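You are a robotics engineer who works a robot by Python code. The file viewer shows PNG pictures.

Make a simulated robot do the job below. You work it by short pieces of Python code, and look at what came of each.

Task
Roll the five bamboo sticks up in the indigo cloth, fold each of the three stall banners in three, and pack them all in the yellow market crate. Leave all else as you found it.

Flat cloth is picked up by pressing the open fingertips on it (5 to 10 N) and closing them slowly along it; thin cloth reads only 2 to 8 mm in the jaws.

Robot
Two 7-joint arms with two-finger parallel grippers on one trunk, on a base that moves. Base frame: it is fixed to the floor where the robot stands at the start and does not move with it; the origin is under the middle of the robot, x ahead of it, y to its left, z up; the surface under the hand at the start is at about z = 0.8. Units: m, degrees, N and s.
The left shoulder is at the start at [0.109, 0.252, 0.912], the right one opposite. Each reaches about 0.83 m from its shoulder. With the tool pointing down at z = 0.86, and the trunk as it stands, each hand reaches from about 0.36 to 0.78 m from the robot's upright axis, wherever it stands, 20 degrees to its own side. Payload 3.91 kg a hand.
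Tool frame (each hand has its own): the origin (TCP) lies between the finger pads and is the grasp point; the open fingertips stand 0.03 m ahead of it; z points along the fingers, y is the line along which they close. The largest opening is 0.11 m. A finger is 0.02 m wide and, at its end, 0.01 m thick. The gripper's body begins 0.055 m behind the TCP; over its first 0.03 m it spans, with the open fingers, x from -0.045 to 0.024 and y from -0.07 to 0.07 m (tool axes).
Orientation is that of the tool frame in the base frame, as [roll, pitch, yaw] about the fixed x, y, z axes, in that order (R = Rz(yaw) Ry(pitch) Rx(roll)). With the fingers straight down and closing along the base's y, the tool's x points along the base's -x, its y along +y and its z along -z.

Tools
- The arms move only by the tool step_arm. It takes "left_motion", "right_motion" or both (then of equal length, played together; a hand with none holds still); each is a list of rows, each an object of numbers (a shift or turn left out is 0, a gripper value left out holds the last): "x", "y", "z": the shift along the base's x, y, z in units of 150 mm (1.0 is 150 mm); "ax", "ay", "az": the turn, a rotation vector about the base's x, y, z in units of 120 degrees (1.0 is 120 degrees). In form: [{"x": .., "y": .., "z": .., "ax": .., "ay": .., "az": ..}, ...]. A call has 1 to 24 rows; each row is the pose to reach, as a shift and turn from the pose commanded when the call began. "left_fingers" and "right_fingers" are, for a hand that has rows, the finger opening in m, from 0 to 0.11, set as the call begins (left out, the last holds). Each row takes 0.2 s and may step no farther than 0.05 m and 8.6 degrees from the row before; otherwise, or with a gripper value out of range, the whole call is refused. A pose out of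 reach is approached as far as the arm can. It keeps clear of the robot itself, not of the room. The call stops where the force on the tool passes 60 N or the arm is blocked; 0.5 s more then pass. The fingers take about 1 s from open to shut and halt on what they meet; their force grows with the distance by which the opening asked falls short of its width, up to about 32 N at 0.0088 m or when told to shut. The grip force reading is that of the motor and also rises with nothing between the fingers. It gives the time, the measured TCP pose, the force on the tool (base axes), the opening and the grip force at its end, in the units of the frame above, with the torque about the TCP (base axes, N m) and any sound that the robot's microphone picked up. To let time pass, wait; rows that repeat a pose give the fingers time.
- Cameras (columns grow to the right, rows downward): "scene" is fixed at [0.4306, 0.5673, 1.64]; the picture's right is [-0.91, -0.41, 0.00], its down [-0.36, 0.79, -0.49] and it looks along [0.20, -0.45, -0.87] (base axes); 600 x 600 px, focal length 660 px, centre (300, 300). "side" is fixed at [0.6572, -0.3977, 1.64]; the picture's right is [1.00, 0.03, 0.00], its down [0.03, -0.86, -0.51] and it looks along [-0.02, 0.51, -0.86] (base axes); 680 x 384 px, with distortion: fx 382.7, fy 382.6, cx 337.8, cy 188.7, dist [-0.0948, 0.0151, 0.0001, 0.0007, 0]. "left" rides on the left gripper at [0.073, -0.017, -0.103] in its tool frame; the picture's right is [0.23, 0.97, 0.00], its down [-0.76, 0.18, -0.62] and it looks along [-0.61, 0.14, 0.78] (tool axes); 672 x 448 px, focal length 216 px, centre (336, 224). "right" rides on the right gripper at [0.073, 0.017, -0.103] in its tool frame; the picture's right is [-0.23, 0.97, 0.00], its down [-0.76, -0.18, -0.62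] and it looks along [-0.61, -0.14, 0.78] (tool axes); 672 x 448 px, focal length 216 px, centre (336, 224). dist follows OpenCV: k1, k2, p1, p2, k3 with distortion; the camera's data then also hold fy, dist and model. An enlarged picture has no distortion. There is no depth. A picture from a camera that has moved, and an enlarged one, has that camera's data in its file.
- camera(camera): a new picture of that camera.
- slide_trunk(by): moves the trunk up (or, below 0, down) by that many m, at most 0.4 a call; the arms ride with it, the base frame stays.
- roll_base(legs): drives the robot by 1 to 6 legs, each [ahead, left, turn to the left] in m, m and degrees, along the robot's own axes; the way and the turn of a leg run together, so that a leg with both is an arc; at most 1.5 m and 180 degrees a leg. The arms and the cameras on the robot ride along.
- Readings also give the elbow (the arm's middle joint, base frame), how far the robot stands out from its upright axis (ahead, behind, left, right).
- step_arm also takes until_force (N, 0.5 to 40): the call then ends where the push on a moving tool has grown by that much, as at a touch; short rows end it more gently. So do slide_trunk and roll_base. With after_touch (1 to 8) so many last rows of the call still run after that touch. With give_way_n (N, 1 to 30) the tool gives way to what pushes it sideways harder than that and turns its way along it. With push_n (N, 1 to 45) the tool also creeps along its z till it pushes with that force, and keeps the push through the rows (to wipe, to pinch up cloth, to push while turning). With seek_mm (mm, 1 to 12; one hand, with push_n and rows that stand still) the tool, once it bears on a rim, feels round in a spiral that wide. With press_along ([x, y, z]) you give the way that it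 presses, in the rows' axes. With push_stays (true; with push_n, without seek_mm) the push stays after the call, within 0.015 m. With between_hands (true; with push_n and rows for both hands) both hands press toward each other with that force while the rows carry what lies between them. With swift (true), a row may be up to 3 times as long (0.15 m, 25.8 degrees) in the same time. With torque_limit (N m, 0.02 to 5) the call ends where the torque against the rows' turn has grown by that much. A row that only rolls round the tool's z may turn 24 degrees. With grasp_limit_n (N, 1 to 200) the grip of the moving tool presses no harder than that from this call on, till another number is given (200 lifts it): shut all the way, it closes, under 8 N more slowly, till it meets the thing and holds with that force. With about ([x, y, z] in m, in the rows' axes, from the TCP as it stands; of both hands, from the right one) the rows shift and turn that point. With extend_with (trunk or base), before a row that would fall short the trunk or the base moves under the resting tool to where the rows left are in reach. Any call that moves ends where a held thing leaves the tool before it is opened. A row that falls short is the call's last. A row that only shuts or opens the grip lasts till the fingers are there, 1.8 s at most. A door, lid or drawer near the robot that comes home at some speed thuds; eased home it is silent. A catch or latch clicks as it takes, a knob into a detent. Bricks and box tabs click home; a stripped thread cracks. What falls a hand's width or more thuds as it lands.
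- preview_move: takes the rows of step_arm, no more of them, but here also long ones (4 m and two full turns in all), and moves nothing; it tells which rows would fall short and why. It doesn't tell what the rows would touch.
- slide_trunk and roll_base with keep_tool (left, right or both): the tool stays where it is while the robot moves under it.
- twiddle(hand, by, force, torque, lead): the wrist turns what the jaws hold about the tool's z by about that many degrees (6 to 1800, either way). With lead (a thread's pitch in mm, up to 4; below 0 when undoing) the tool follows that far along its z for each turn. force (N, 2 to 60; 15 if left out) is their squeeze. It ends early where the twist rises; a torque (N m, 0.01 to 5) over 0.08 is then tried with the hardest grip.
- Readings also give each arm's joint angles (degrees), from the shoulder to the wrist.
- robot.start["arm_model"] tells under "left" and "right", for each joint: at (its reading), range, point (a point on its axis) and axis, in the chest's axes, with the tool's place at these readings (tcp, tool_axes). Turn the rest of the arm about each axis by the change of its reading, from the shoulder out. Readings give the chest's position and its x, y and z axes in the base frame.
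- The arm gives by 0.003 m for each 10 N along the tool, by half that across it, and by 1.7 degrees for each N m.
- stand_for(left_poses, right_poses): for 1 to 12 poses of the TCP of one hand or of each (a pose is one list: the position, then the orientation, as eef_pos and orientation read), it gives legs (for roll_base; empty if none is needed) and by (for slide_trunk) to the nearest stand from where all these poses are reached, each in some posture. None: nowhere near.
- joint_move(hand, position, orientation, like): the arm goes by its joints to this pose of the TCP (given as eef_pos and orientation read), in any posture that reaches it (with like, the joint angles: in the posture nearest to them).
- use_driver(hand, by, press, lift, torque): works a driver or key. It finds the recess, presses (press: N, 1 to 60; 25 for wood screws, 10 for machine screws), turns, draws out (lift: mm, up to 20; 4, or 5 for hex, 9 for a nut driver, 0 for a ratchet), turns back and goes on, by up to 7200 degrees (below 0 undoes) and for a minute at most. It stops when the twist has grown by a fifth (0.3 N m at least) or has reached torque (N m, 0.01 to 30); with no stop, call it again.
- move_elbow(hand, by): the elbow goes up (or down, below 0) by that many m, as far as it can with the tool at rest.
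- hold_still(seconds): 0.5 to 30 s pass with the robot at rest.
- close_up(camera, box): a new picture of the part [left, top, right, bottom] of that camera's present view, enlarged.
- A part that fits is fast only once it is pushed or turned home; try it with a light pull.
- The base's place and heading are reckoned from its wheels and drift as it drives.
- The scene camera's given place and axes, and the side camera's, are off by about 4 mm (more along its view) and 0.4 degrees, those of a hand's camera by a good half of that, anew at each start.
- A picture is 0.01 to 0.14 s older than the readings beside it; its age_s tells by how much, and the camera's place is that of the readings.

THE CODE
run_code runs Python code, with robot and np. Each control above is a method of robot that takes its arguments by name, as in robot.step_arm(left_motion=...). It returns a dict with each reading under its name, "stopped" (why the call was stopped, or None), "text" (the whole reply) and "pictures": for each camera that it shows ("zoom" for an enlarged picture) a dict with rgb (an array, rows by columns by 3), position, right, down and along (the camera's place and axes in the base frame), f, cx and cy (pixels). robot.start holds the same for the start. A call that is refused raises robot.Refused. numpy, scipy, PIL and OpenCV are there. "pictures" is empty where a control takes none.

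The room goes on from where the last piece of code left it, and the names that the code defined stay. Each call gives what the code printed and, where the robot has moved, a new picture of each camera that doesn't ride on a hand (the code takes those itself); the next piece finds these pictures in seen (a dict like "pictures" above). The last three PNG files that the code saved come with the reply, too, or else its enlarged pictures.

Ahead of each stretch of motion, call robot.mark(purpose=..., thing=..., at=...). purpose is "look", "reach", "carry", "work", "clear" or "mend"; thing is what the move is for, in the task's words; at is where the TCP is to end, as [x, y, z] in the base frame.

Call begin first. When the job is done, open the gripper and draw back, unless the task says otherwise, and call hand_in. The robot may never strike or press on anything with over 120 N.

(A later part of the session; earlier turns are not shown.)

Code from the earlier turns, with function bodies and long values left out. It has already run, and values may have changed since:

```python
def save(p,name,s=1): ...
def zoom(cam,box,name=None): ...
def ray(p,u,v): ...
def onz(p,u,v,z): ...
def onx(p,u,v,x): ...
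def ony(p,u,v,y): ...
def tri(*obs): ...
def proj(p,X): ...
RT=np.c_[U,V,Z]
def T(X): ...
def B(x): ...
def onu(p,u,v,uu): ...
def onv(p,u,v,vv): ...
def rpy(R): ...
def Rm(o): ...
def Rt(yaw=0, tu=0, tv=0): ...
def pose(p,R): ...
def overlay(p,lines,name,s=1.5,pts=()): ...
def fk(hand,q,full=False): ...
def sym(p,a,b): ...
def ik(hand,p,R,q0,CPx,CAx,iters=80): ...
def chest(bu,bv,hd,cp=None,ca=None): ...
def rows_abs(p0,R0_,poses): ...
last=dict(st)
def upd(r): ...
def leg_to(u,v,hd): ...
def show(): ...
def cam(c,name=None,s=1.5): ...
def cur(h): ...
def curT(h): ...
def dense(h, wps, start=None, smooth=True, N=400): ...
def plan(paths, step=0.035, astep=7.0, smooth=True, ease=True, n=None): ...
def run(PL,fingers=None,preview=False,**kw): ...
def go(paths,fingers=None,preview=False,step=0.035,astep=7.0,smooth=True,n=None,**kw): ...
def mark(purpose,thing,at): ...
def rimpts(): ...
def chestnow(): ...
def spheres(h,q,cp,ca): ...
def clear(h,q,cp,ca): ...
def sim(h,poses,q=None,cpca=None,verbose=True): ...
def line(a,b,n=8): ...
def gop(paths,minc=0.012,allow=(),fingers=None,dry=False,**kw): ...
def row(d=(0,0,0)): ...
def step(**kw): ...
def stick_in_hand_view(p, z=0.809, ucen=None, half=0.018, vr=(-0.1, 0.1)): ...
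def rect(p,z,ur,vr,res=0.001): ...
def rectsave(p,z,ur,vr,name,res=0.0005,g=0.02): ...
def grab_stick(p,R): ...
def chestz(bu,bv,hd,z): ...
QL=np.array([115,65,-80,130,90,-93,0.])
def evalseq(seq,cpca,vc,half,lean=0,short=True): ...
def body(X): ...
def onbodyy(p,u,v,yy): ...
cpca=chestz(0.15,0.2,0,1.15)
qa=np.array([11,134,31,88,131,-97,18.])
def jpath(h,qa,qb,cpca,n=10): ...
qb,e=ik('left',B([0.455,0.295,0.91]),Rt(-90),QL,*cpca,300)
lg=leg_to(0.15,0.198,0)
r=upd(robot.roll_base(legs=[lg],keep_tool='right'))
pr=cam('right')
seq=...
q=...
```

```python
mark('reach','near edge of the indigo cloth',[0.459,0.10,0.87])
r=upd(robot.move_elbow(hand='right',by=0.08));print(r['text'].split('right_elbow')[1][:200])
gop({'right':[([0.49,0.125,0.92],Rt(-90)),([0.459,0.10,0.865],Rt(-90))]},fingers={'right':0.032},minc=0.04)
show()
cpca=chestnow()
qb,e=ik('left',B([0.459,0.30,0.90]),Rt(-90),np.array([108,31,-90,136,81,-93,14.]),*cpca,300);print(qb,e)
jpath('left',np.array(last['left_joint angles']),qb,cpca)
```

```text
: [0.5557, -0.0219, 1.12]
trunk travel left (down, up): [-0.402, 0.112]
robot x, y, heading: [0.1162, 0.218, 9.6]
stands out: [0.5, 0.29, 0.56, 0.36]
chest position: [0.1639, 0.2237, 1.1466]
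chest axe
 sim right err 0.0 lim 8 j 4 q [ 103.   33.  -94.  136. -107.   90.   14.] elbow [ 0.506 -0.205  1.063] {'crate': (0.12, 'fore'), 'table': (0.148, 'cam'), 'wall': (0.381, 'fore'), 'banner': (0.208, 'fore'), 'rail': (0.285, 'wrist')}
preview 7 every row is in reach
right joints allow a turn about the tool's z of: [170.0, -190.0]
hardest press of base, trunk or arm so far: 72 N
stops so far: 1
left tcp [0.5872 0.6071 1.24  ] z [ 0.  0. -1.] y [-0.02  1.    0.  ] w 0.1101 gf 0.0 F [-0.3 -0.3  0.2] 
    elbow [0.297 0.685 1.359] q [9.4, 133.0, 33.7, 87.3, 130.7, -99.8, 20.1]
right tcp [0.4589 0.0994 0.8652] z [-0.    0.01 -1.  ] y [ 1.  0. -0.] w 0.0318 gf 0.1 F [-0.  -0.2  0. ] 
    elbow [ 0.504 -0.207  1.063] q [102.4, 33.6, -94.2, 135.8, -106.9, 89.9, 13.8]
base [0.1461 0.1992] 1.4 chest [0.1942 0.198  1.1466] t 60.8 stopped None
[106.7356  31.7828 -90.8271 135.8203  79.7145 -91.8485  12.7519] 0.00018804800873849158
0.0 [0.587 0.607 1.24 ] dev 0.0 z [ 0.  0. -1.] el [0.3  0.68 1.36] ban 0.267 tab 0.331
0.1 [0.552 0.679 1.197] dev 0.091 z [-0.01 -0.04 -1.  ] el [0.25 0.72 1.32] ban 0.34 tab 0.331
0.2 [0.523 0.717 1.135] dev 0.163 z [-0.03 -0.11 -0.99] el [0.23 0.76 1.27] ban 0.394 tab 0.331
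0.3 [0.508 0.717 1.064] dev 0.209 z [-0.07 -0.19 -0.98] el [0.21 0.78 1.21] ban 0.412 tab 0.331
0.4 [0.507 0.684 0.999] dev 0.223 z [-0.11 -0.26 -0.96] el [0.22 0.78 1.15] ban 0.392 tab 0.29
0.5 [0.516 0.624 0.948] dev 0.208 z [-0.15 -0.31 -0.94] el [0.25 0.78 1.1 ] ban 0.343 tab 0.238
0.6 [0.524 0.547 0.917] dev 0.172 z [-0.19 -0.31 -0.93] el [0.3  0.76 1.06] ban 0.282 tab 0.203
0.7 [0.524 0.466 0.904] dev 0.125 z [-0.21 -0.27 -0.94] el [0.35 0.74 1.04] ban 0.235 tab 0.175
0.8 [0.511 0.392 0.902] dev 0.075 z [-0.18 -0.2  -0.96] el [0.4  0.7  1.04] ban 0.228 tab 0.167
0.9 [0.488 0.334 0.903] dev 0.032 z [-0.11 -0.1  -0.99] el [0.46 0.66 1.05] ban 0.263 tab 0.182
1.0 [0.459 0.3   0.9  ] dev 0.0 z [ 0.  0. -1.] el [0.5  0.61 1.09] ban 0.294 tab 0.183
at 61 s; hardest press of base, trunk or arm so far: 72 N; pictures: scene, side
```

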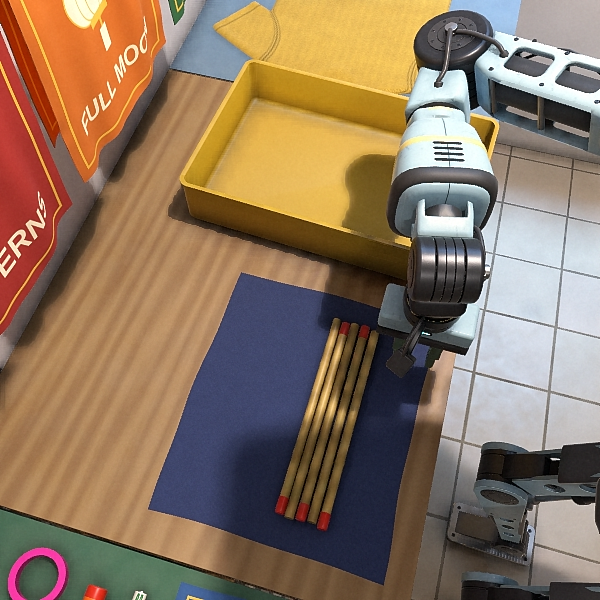

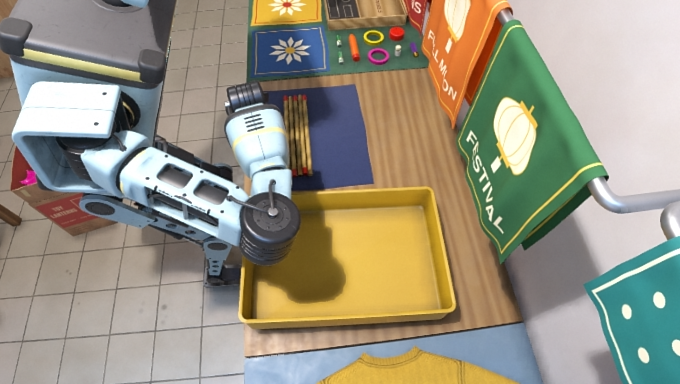

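```python
mark('reach','near edge of the indigo cloth',[0.459,0.31,0.92])
tp=pose([0.459,0.31,0.92],Rt(-90))
try:
    r=upd(robot.joint_move(hand='left',position=tp[:3],orientation=tp[3:],like=[float(x) for x in qb]));print(r['text']);show()
except robot.Refused as e: print('refused',e)
```

```text
t: 65.3
left_eef_pos: [0.4104, 0.3722, 0.9201]
left_orientation: [179.9, -0.3, 98.2]
left_force: [-0.1, -0.1, 0.3]
left_wrist_torque: [0.01, -0.01, -0.01]
left_gripper_width: 0.1101
left_grip_force: 0.0
left_joint angles: [108.6, 33.6, -88.4, 137.2, 83.3, -93.2, 12.2]
left_elbow: [0.4019, 0.6789, 1.0981]
right_eef_pos: [0.4401, 0.164, 0.8653]
right_orientation: [-179.9, -0.3, 98.2]
right_force: [-0.1, -0.2, -0.1]
right_wrist_torque: [0.03, -0.01, -0.01]
right_gripper_width: 0.0318
right_grip_force: 0.2
right_joint angles: [102.3, 33.5, -94.2, 135.7, -107.0, 89.9, 13.8]
right_elbow: [0.529, -0.1321, 1.063]
trunk travel left (down, up): [-0.402, 0.112]
robot x, y, heading: [0.1162, 0.218, 9.6]
stands out: [0.42, 0.29, 0.47, 0.48]
chest position: [0.1637, 0.2233, 1.147]
chest axes: [[0.8818, 0.1457, -0.4486], [-0.163, 0.9866, 0.0001], [0.4426, 0.073, 0.8937]]
hardest press of base, trunk or arm so far: 72 N
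stops so far: 1
left tcp [0.4593 0.3099 0.9201] z [ 0.    0.01 -1.  ] y [ 1. -0.  0.] w 0.1101 gf 0.0 F [-0.1 -0.1  0.3] 
    elbow [0.495 0.615 1.098] q [108.6, 33.6, -88.4, 137.2, 83.3, -93.2, 12.2]
right tcp [0.459  0.0996 0.8653] z [-0.    0.01 -1.  ] y [ 1.  0. -0.] w 0.0318 gf 0.2 F [-0.1 -0.2 -0.1] 
    elbow [ 0.505 -0.206  1.063] q [102.3, 33.5, -94.2, 135.7, -107.0, 89.9, 13.8]
base [0.1461 0.1992] 1.4 chest [0.1939 0.1977 1.147 ] t 65.3 stopped None
at 65 s; hardest press of base, trunk or arm so far: 72 N; pictures: scene, side
```

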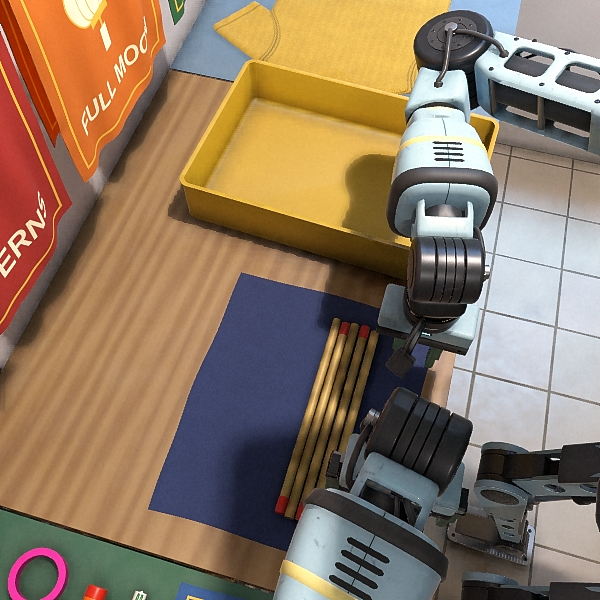

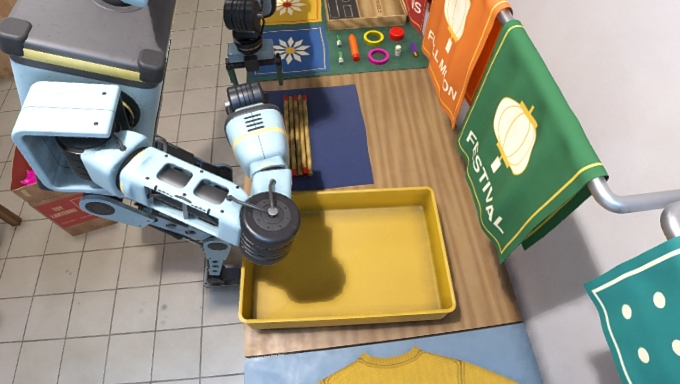

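```python
mark('reach','near edge of the indigo cloth',[0.461,0.30,0.835])
gop({'left':[([0.46,0.30,0.846],Rt(-90))],'right':[([0.461,0.10,0.846],Rt(-90))]},fingers={'left':0.032},step=0.025)
show()
pl=cam('left');pr=cam('right')
rectsave(pl,0.804,(0.38,0.62),(0.1,0.42),'z1.png')
rectsave(pr,0.804,(0.38,0.62),(-0.04,0.28),'z2.png')
save(pl,'z3.png',1.5)
```

```text
sim left err 0.0 lim 7 j 4 q [101.  32. -96. 133.  70. -89.  11.] elbow [0.489 0.607 1.054] {'crate': (0.312, 'wrist'), 'table': (0.129, 'cam'), 'wall': (0.439, 'elbow'), 'banner': (0.297, 'fore'), 'rail': (0.385, 'fore')}
 sim right err 0.0001 lim 9 j 4 q [ 101.   33.  -96.  134. -110.   89.   13.] elbow [ 0.502 -0.205  1.053] {'crate': (0.104, 'fore'), 'table': (0.129, 'cam'), 'wall': (0.429, 'elbow'), 'banner': (0.26, 'elbow'), 'rail': (0.371, 'elbow')}
preview 4 every row is in reach
left joints allow a turn about the tool's z of: [190.0, -170.0]
right joints allow a turn about the tool's z of: [170.0, -190.0]
hardest press of base, trunk or arm so far: 72 N
stops so far: 1
left tcp [0.4593 0.3    0.8459] z [-0.01 -0.   -1.  ] y [ 1.   -0.   -0.01] w 0.0324 gf 0.0 F [-0.  -0.2  0. ] 
    elbow [0.489 0.607 1.051] q [100.2, 32.1, -95.7, 132.9, 70.2, -88.8, 10.3]
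right tcp [0.4612 0.0998 0.8456] z [ 0. -0. -1.] y [ 1. -0.  0.] w 0.0318 gf 0.0 F [-0.1 -0.2  0.1] 
    elbow [ 0.503 -0.205  1.052] q [100.4, 33.2, -96.2, 134.0, -110.3, 89.0, 12.9]
base [0.1461 0.1992] 1.4 chest [0.1938 0.1979 1.1471] t 66.6 stopped None
at 67 s; hardest press of base, trunk or arm so far: 72 N; pictures: scene, side, z1.png, z2.png, z3.png
```

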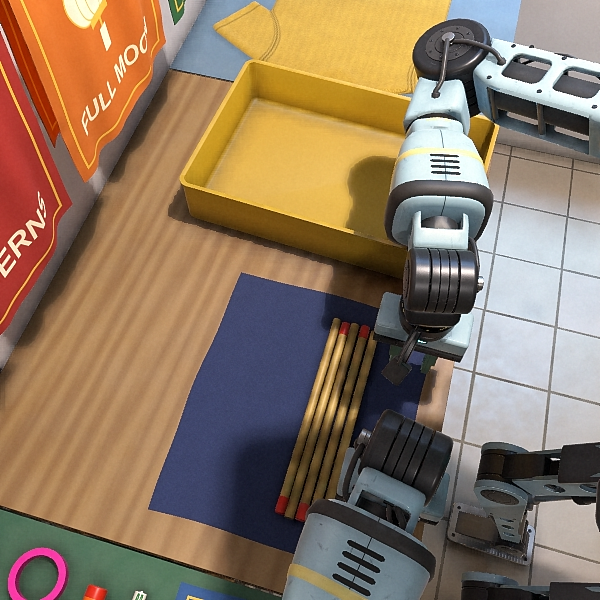

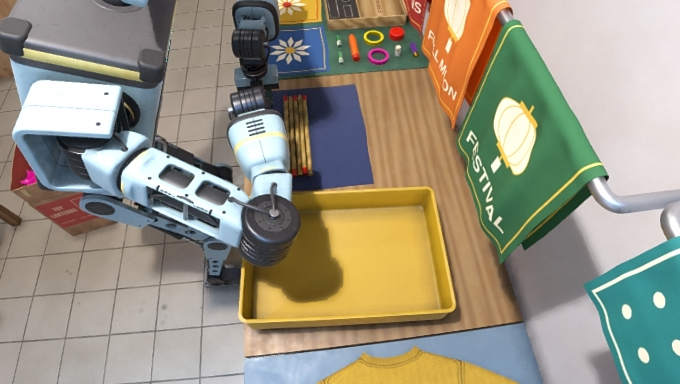

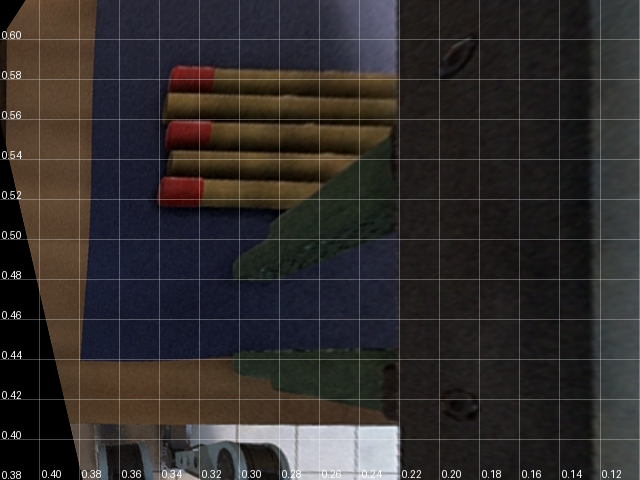

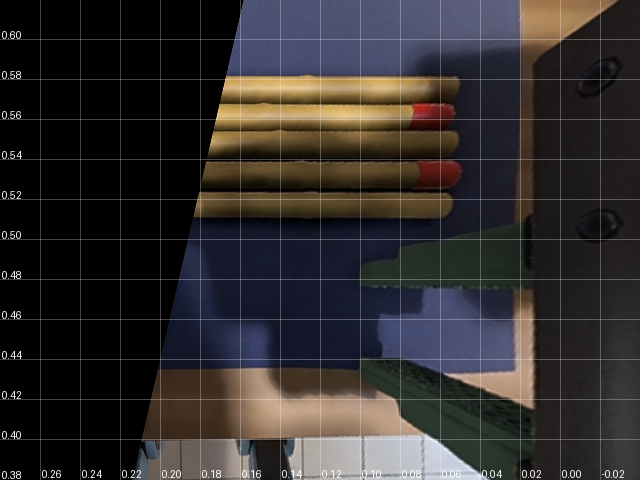

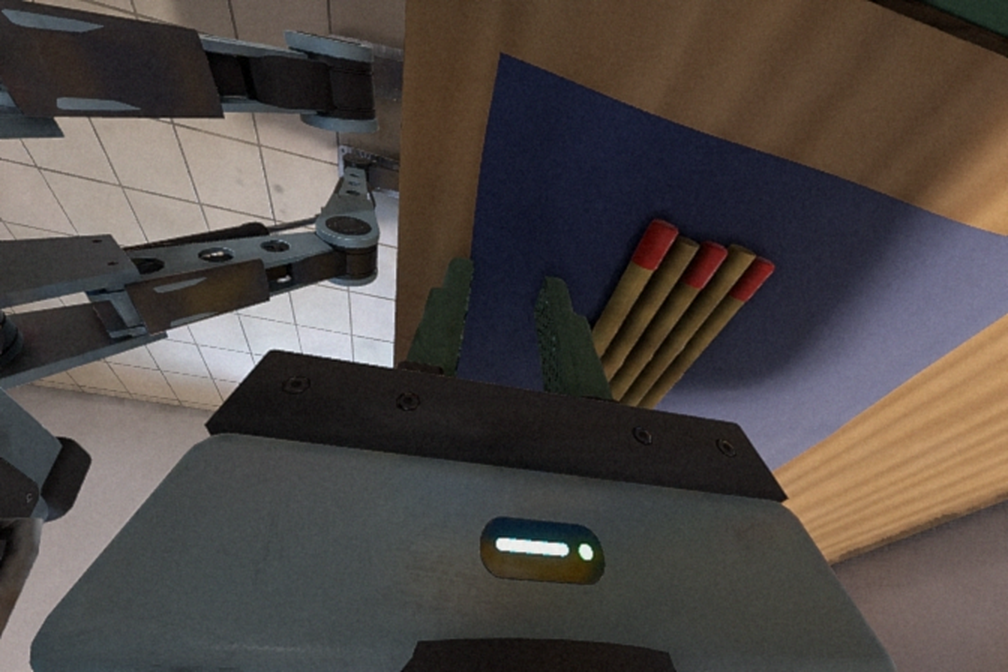

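```python
mark('work','pinch the near edge of the indigo cloth',[0.461,0.30,0.834])
gop({'left':[([0.464,0.30,0.8375],Rt(-90))],'right':[([0.4585,0.10,0.8375],Rt(-90))]},n=2)
r=step(left_motion=[row()]*3,right_motion=[row()]*3,push_n=6)
show()
```

```text
sim left err 0.0001 lim 12 j 4 q [100.  32. -96. 132.  69. -88.  10.] elbow [0.487 0.607 1.048] {'crate': (0.308, 'wrist'), 'table': (0.12, 'cam'), 'wall': (0.445, 'elbow'), 'banner': (0.304, 'fore'), 'rail': (0.416, 'fore')}
 sim right err 0.0 lim 10 j 4 q [  99.   33.  -97.  134. -112.   88.   13.] elbow [ 0.501 -0.205  1.047] {'crate': (0.097, 'fore'), 'table': (0.121, 'cam'), 'wall': (0.432, 'elbow'), 'banner': (0.264, 'elbow'), 'rail': (0.38, 'elbow')}
preview 2 every row is in reach
left joints allow a turn about the tool's z of: [190.0, -170.0]
right joints allow a turn about the tool's z of: [170.0, -190.0]
hardest press of base, trunk or arm so far: 72 N
stops so far: 1
left tcp [0.4639 0.3002 0.8314] z [ 0. -0. -1.] y [1.   0.01 0.  ] w 0.0324 gf 0.1 F [-0.  -0.1  0.3] 
    elbow [0.486 0.608 1.044] q [98.9, 32.1, -96.9, 131.4, 67.6, -87.9, 9.7]
right tcp [0.4577 0.1007 0.8335] z [ 0. -0. -1.] y [1. 0. 0.] w 0.0318 gf 0.0 F [ 0.2 -0.8  3.5] 
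    elbow [ 0.5   -0.203  1.045] q [98.9, 33.0, -97.3, 133.6, -112.5, 88.3, 13.0]
base [0.1461 0.1991] 1.4 chest [0.1938 0.1978 1.1471] t 68.5 stopped None
at 69 s; hardest press of base, trunk or arm so far: 72 N; pictures: scene, side
```

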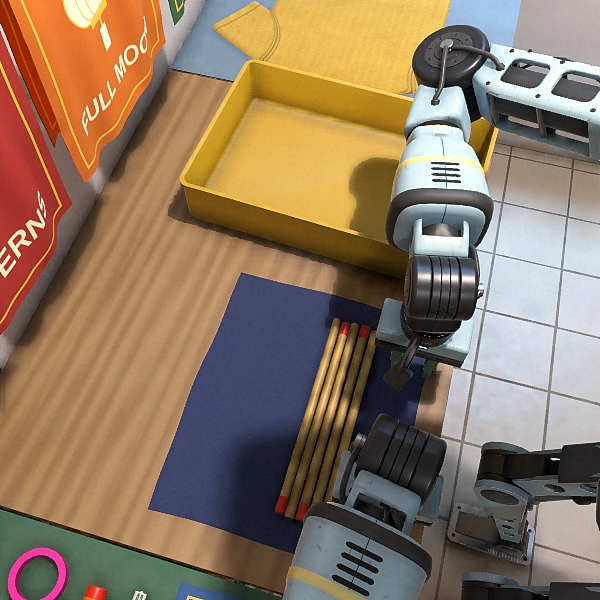

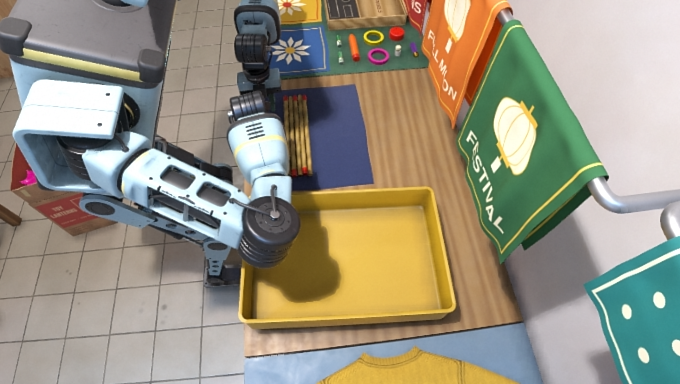

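```python
r=step(left_motion=[row()]*4,right_motion=[row()]*4,push_n=6)
show()
```

```text
left tcp [0.4643 0.3006 0.8293] z [ 0. -0. -1.] y [1. 0. 0.] w 0.0324 gf 0.0 F [0.3 0.2 5.7] 
    elbow [0.486 0.608 1.043] q [98.6, 32.1, -97.1, 131.1, 67.4, -87.7, 9.4]
right tcp [0.4578 0.1005 0.8334] z [-0.  0. -1.] y [ 1. -0. -0.] w 0.0318 gf 0.0 F [0.3 0.3 6.1] 
    elbow [ 0.5   -0.204  1.045] q [98.9, 33.1, -97.3, 133.6, -112.5, 88.1, 12.9]
base [0.1461 0.1992] 1.4 chest [0.1934 0.1979 1.1471] t 69.5 stopped None
at 70 s; hardest press of base, trunk or arm so far: 72 N; pictures: scene, side
```

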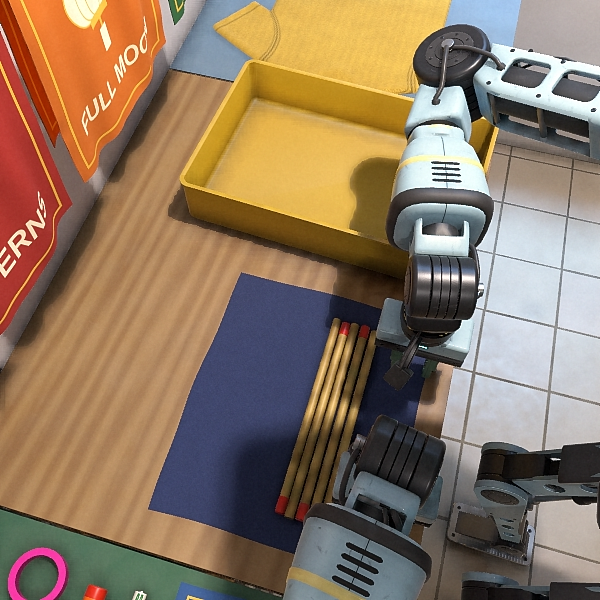

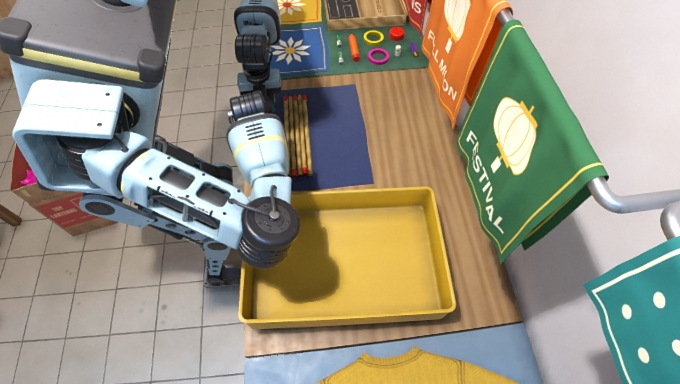

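```python
ZL,ZR=0.8293,0.8334
rw=[row([d,0,0]) for d in(0.003,0.006,0.009,0.012,0.013,0.013)]
r=step(left_motion=rw,right_motion=rw,push_n=6,left_fingers=0.0,right_fingers=0.0,grasp_limit_n=20)
show()
pl=cam('left','z1.png');pr=cam('right','z2.png')
```

```text
left tcp [0.4766 0.2994 0.8294] z [ 0.01 -0.   -1.  ] y [1.   0.   0.01] w 0.0066 gf 24.2 F [-1.1 -0.   5.4] 
    elbow [0.486 0.607 1.044] q [99.0, 32.0, -96.5, 128.9, 68.1, -87.2, 7.2]
right tcp [0.4704 0.1007 0.8336] z [ 0.01  0.01 -1.  ] y [1.   0.   0.01] w 0.0018 gf 19.3 F [-1.6  0.   5.5] 
    elbow [ 0.5   -0.207  1.047] q [99.2, 33.5, -96.8, 131.8, -112.1, 87.4, 10.5]
base [0.1461 0.1992] 1.4 chest [0.1932 0.1982 1.1473] t 71.3 stopped None
at 71 s; hardest press of base, trunk or arm so far: 72 N; pictures: scene, side, z1.png, z2.png
```

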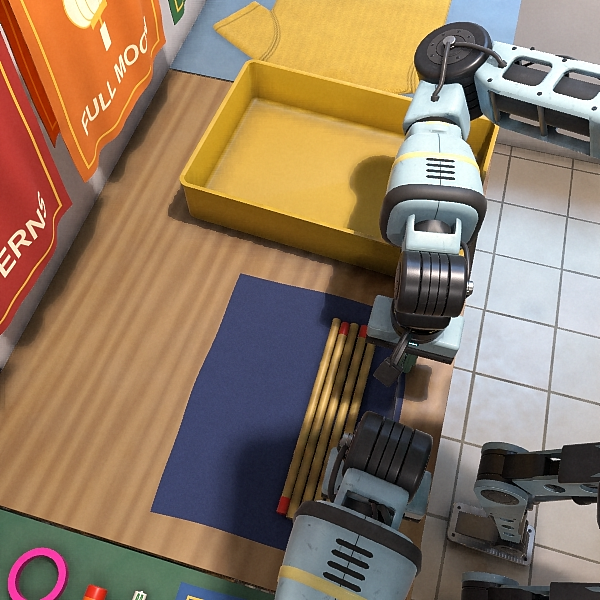

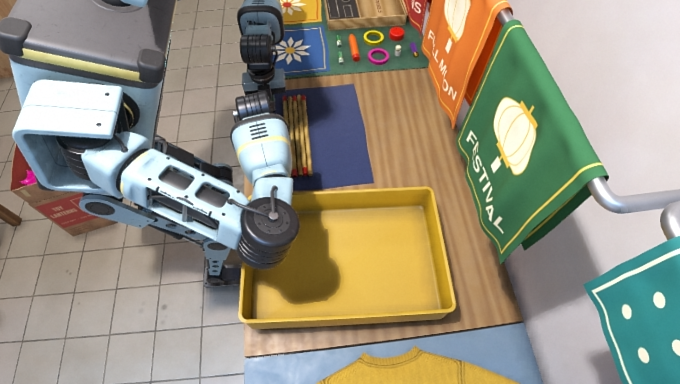

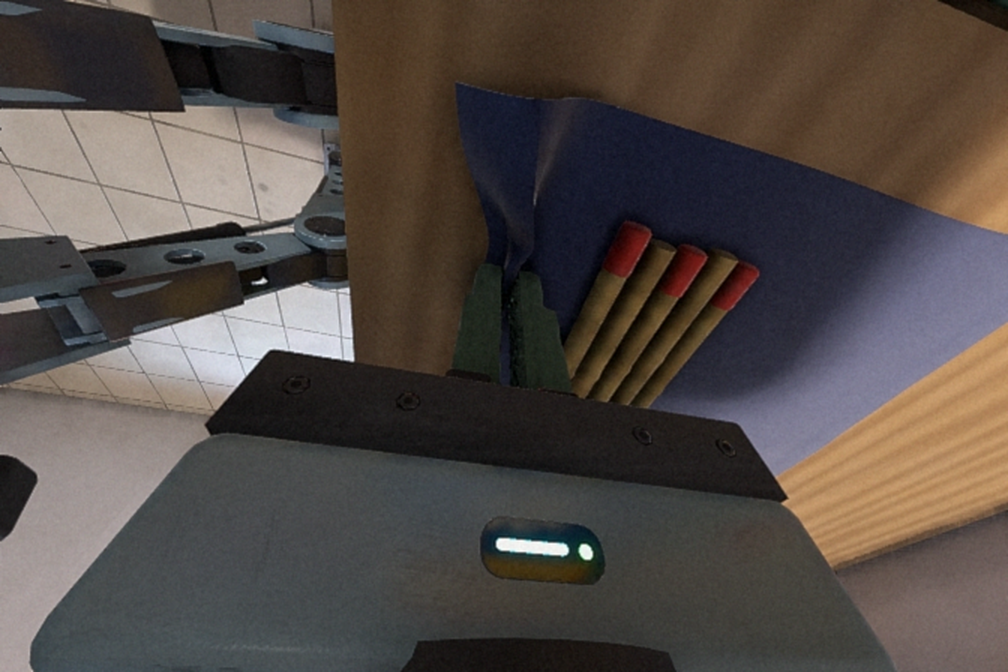

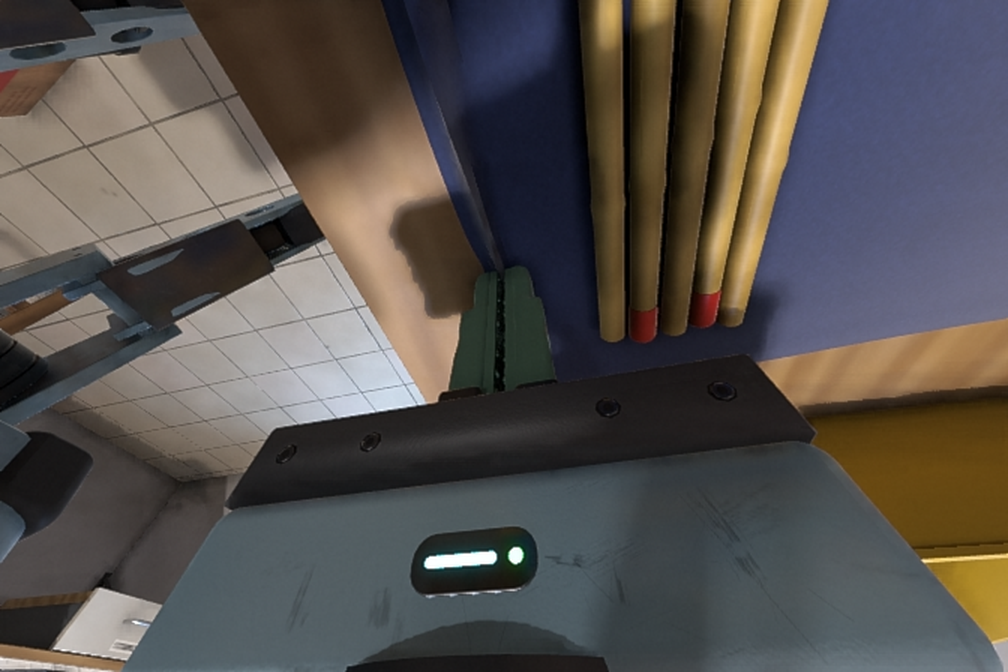

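```python
OFF={'left':np.array([0.004,0,0.7995]),'right':np.array([0,0,0.8036])}
def tip(h,u,v,hh,tilt=0,lean=0,yaw=-90):
    R=Rt(yaw,tilt,lean);return (np.array([u,v,hh])+OFF[h]-0.03*(RT.T@R)[:,2],R)
def tipnow(h):
    p,R=cur(h);return T(p+0.03*R[:,2])-OFF[h]
def both(wps,vl,vr,lean=0):
    return {'left':[tip('left',w[0],vl,w[1],w[2],-lean) for w in wps],'right':[tip('right',w[0],vr,w[1],w[2],lean) for w in wps]}
mark('work','fold the cloth edge over the bamboo sticks',[0.6,0.3,0.85])
gop(both([(0.480,0.018,-2),(0.505,0.034,-8),(0.545,0.032,-16),(0.585,0.025,-24)],0.2994,0.1007),step=0.016)
show();print(tipnow('left'),tipnow('right'))
pl=cam('left','z1.png');pr=cam('right','z2.png')
```

```text
sim left err 0.0 lim 16 j 4 q [102.  23. -89.  86.  98. -96. -27.] elbow [0.513 0.557 1.06 ] {'crate': (0.309, 'wrist'), 'table': (0.121, 'cam'), 'wall': (0.267, 'wrist'), 'banner': (0.116, 'wrist'), 'rail': (0.296, 'wrist')}
 sim right err 0.0 lim 13 j 4 q [103.  26. -89.  90. -81.  95. -24.] elbow [ 0.522 -0.165  1.063] {'crate': (0.102, 'fore'), 'table': (0.123, 'cam'), 'wall': (0.271, 'wrist'), 'banner': (0.117, 'wrist'), 'rail': (0.294, 'wrist')}
preview 10 every row is in reach
left joints allow a turn about the tool's z of: [140.0, -200.0]
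right joints allow a turn about the tool's z of: [200.0, -140.0]
hardest press of base, trunk or arm so far: 72 N
stops so far: 1
left tcp [0.6018 0.2999 0.8495] z [-0.4  -0.   -0.91] y [ 0.91 -0.   -0.4 ] w 0.0063 gf 23.8 F [-0.8 -1.1  0.3] 
    elbow [0.512 0.558 1.058] q [101.7, 22.8, -88.6, 86.2, 97.8, -95.7, -27.3]
right tcp [0.5977 0.1007 0.8542] z [-0.41 -0.   -0.91] y [ 0.91 -0.   -0.41] w 0.0018 gf 19.6 F [-0.6  0.3  0.2] 
    elbow [ 0.522 -0.165  1.059] q [101.6, 25.8, -88.0, 89.9, -81.8, 95.5, -24.3]
base [0.1461 0.1992] 1.4 chest [0.1936 0.198  1.1481] t 73.8 stopped None
[0.5857 0.2999 0.0226] [0.5855 0.1006 0.0232]
at 75 s; hardest press of base, trunk or arm so far: 72 N; pictures: scene, side, z1.png, z2.png
```

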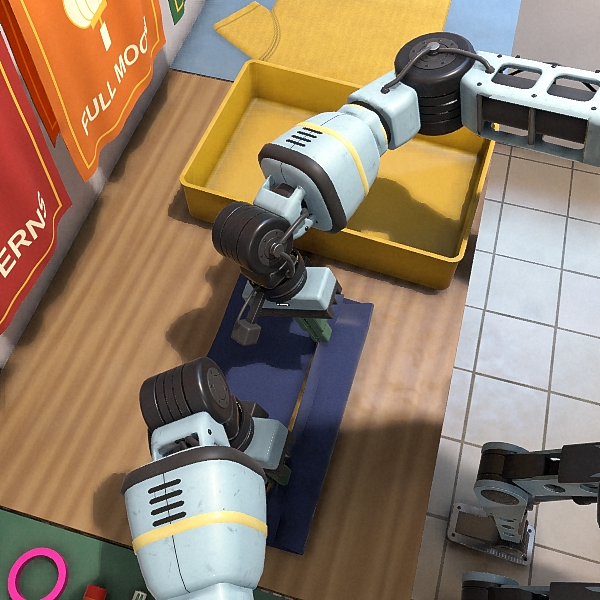

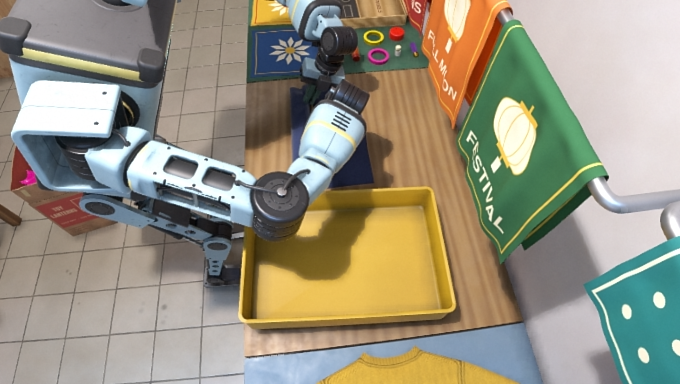

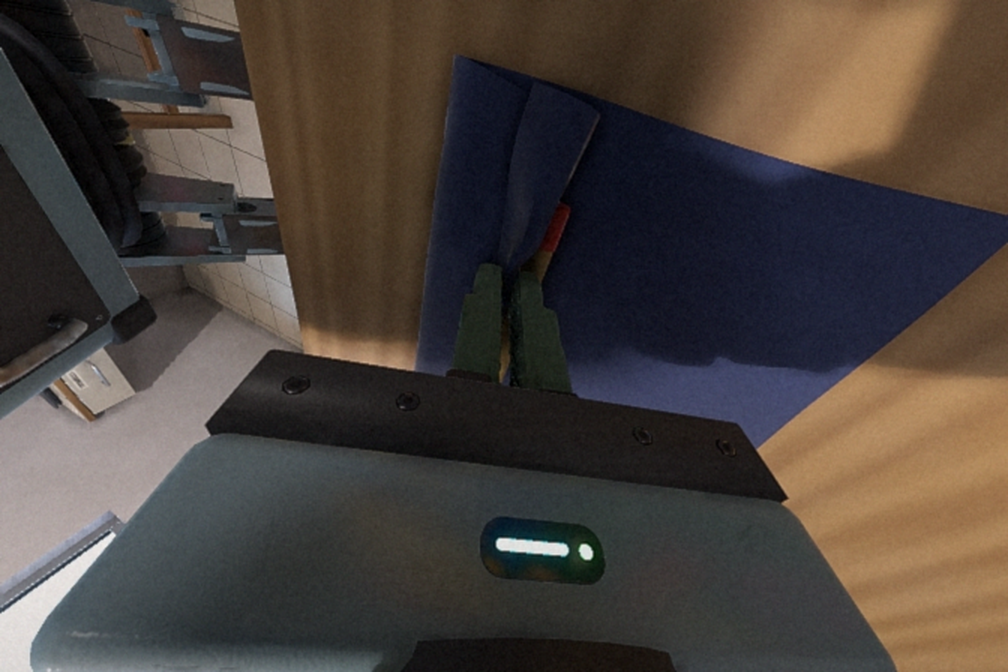

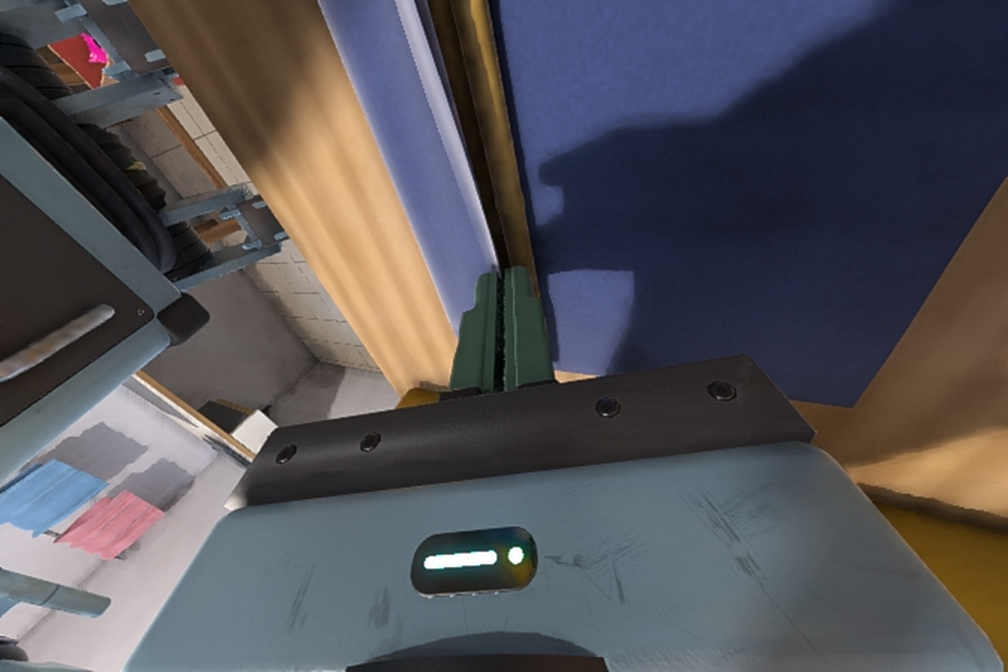

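```python
zs=zoom('scene',[230,280,430,580],'z1.png')
rectsave(pl,0.809,(0.48,0.76),(0.16,0.42),'z2.png',res=0.0004)
rectsave(pr,0.811,(0.48,0.76),(-0.02,0.26),'z3.png',res=0.0004)
```

```text
at 77 s; hardest press of base, trunk or arm so far: 72 N; pictures: z1.png, z2.png, z3.png
```

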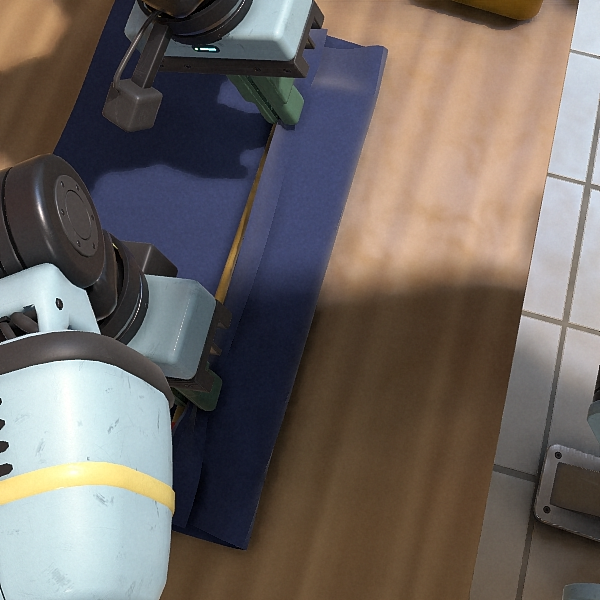

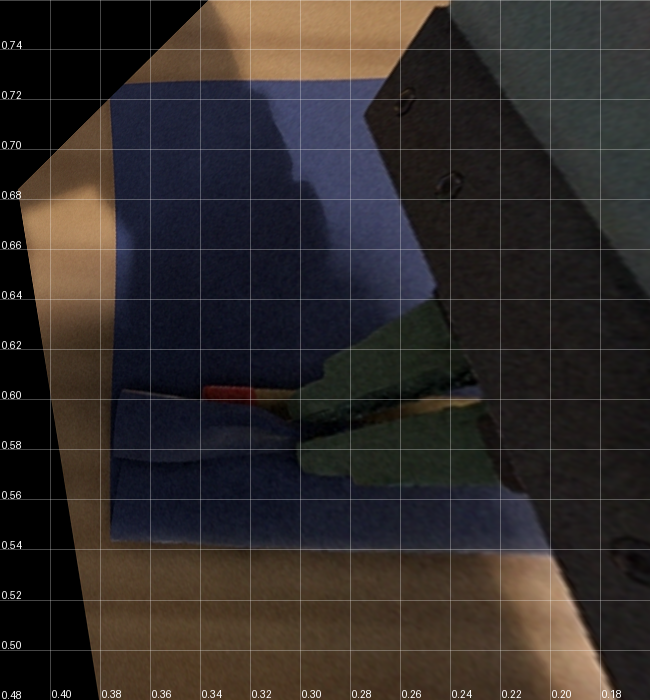

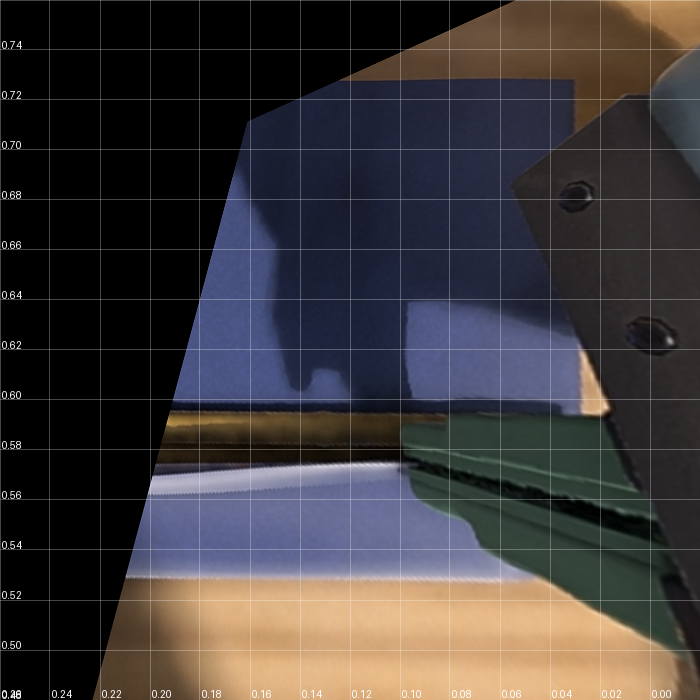

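```python
vl,vr=0.2994,0.1007
P_=both([(0.598,0.021,-35),(0.608,0.0165,-45)],vl,vr)
P_['left']=[(p+[0.003,0,0],R) for p,R in P_['left']]
gop(P_,step=0.02)
mark('clear','indigo cloth edge',[0.65,0.3,0.87])
step(left_motion=[row()],right_motion=[row()],left_fingers=0.016,right_fingers=0.014)
gop(both([(0.628,0.026,-42),(0.632,0.045,-30)],vl,vr),step=0.02)
show();print(tipnow('left'),tipnow('right'))
pl=cam('left','z1.png');pr=cam('right','z2.png')
zs=zoom('scene',[200,280,400,580],'z3.png')
```

```text
sim left err 0.0001 lim 3 j 6 q [ 100.    8.  -89.   49.  108. -112.  -46.] elbow [0.525 0.473 1.042] {'crate': (0.302, 'wrist'), 'table': (0.101, 'cam'), 'wall': (0.175, 'wrist'), 'banner': (0.088, 'wrist'), 'rail': (0.295, 'wrist')}
 sim right err 0.0 lim 5 j 6 q [ 99.  13. -88.  57. -70. 110. -41.] elbow [ 0.534 -0.094  1.041] {'crate': (0.077, 'fore'), 'table': (0.081, 'cam'), 'wall': (0.181, 'wrist'), 'banner': (0.089, 'wrist'), 'rail': (0.293, 'wrist')}
preview 4 every row is in reach
left joints allow a turn about the tool's z of: [120.0, -230.0]
right joints allow a turn about the tool's z of: [230.0, -130.0]
hardest press of base, trunk or arm so far: 72 N
stops so far: 1
 sim left err 0.0002 lim 4 j 6 q [ 107.   15.  -92.   66.  106. -101.  -39.] elbow [0.53  0.515 1.081] {'crate': (0.304, 'wrist'), 'table': (0.106, 'cam'), 'wall': (0.168, 'wrist'), 'banner': (0.055, 'wrist'), 'rail': (0.259, 'wrist')}
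 sim right err 0.0 lim 6 j 6 q [107.  19. -92.  71. -73. 100. -36.] elbow [ 0.538 -0.127  1.084] {'crate': (0.087, 'fore'), 'table': (0.086, 'cam'), 'wall': (0.174, 'wrist'), 'banner': (0.055, 'wrist'), 'rail': (0.257, 'wrist')}
preview 4 every row is in reach
left joints allow a turn about the tool's z of: [130.0, -230.0]
right joints allow a turn about the tool's z of: [230.0, -130.0]
hardest press of base, trunk or arm so far: 72 N
stops so far: 1
left tcp [0.6504 0.2991 0.8701] z [-0.5  -0.   -0.87] y [ 0.87  0.   -0.5 ] w 0.0156 gf 0.1 F [-0.9 -0.4 -0.1] 
    elbow [0.529 0.516 1.079] q [106.2, 15.2, -91.2, 66.2, 105.7, -101.4, -38.6]
right tcp [0.6477 0.1006 0.8743] z [-0.5   0.   -0.86] y [ 0.86  0.   -0.5 ] w 0.0138 gf 0.0 F [-0.2 -0.4  0.1] 
    elbow [ 0.541 -0.125  1.094] q [109.1, 18.7, -95.7, 70.5, -69.7, 98.2, -36.7]
base [0.1462 0.1992] 1.4 chest [0.1941 0.1977 1.1477] t 82.3 stopped None
[0.6314 0.2989 0.0446] [0.6325 0.1007 0.0448]
at 82 s; hardest press of base, trunk or arm so far: 72 N; pictures: scene, side, z1.png, z2.png, z3.png
```

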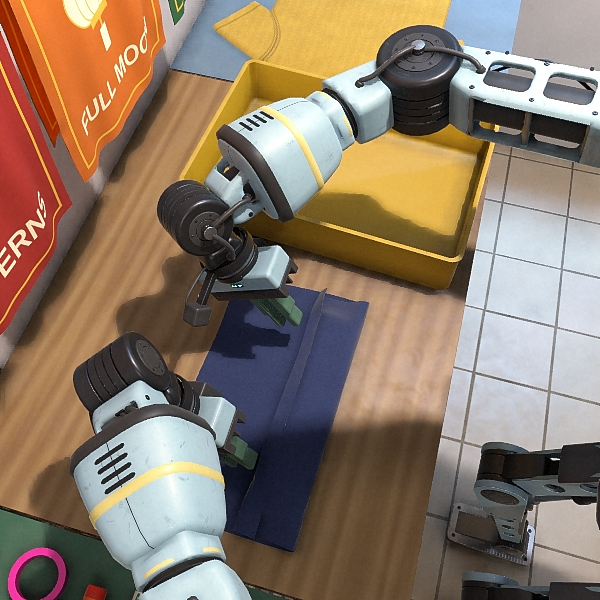

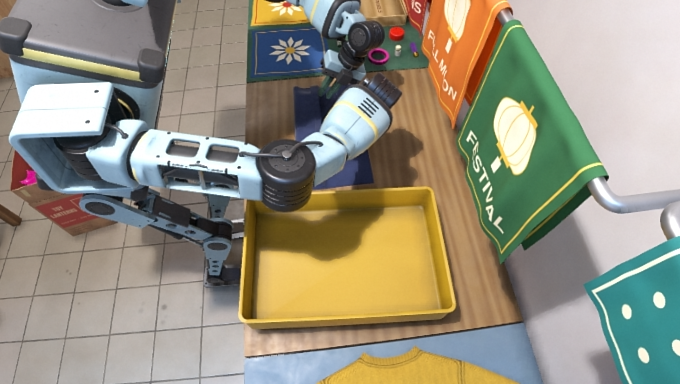

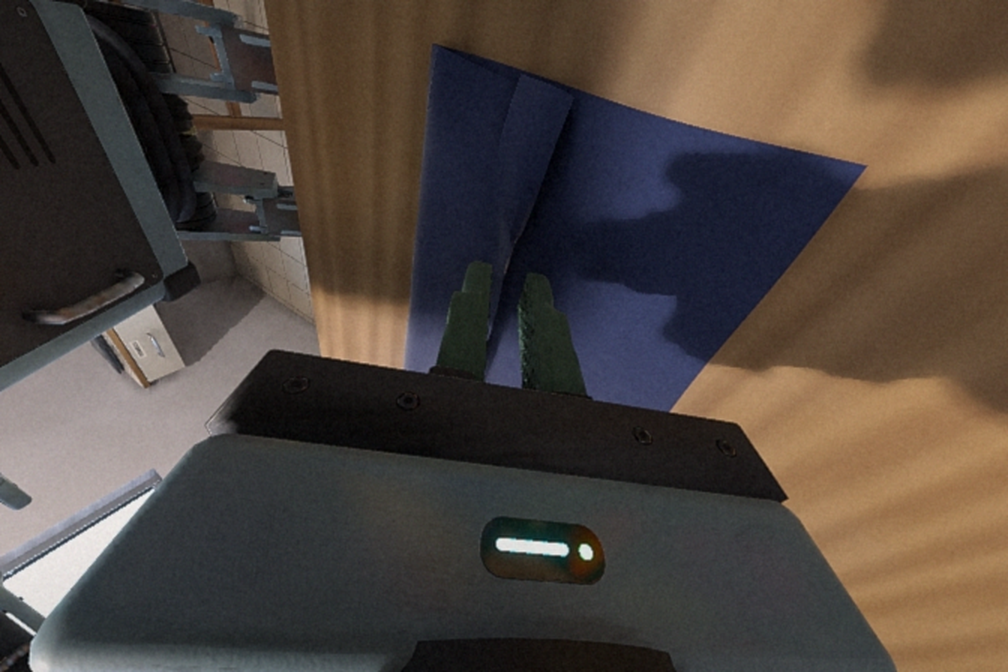

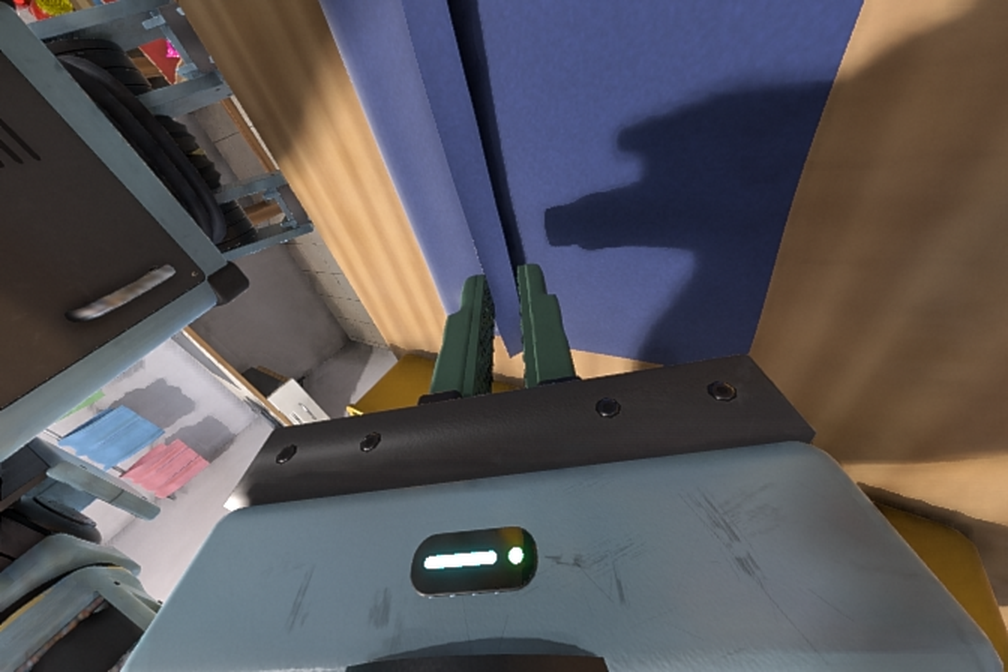

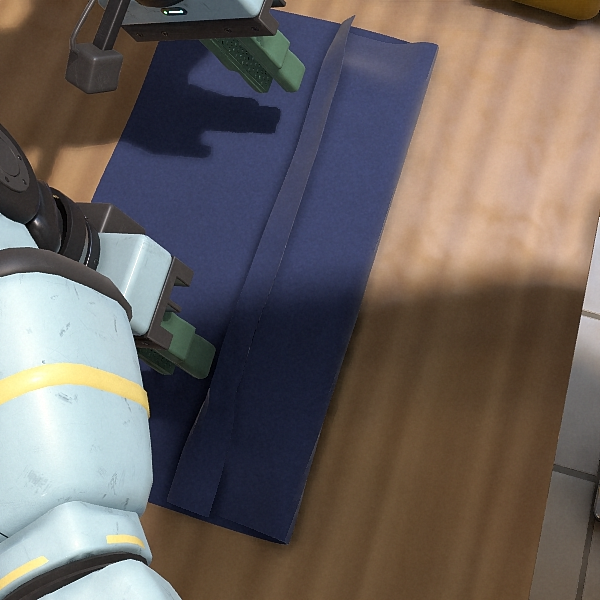

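```python
zs=zoom('scene',[290,270,390,370],'z1.png')
rectsave(pl,0.812,(0.50,0.76),(0.16,0.42),'z2.png',res=0.0004)
rectsave(pr,0.816,(0.50,0.76),(-0.02,0.26),'z3.png',res=0.0004)
```

```text
at 82 s; hardest press of base, trunk or arm so far: 72 N; pictures: z1.png, z2.png, z3.png
```

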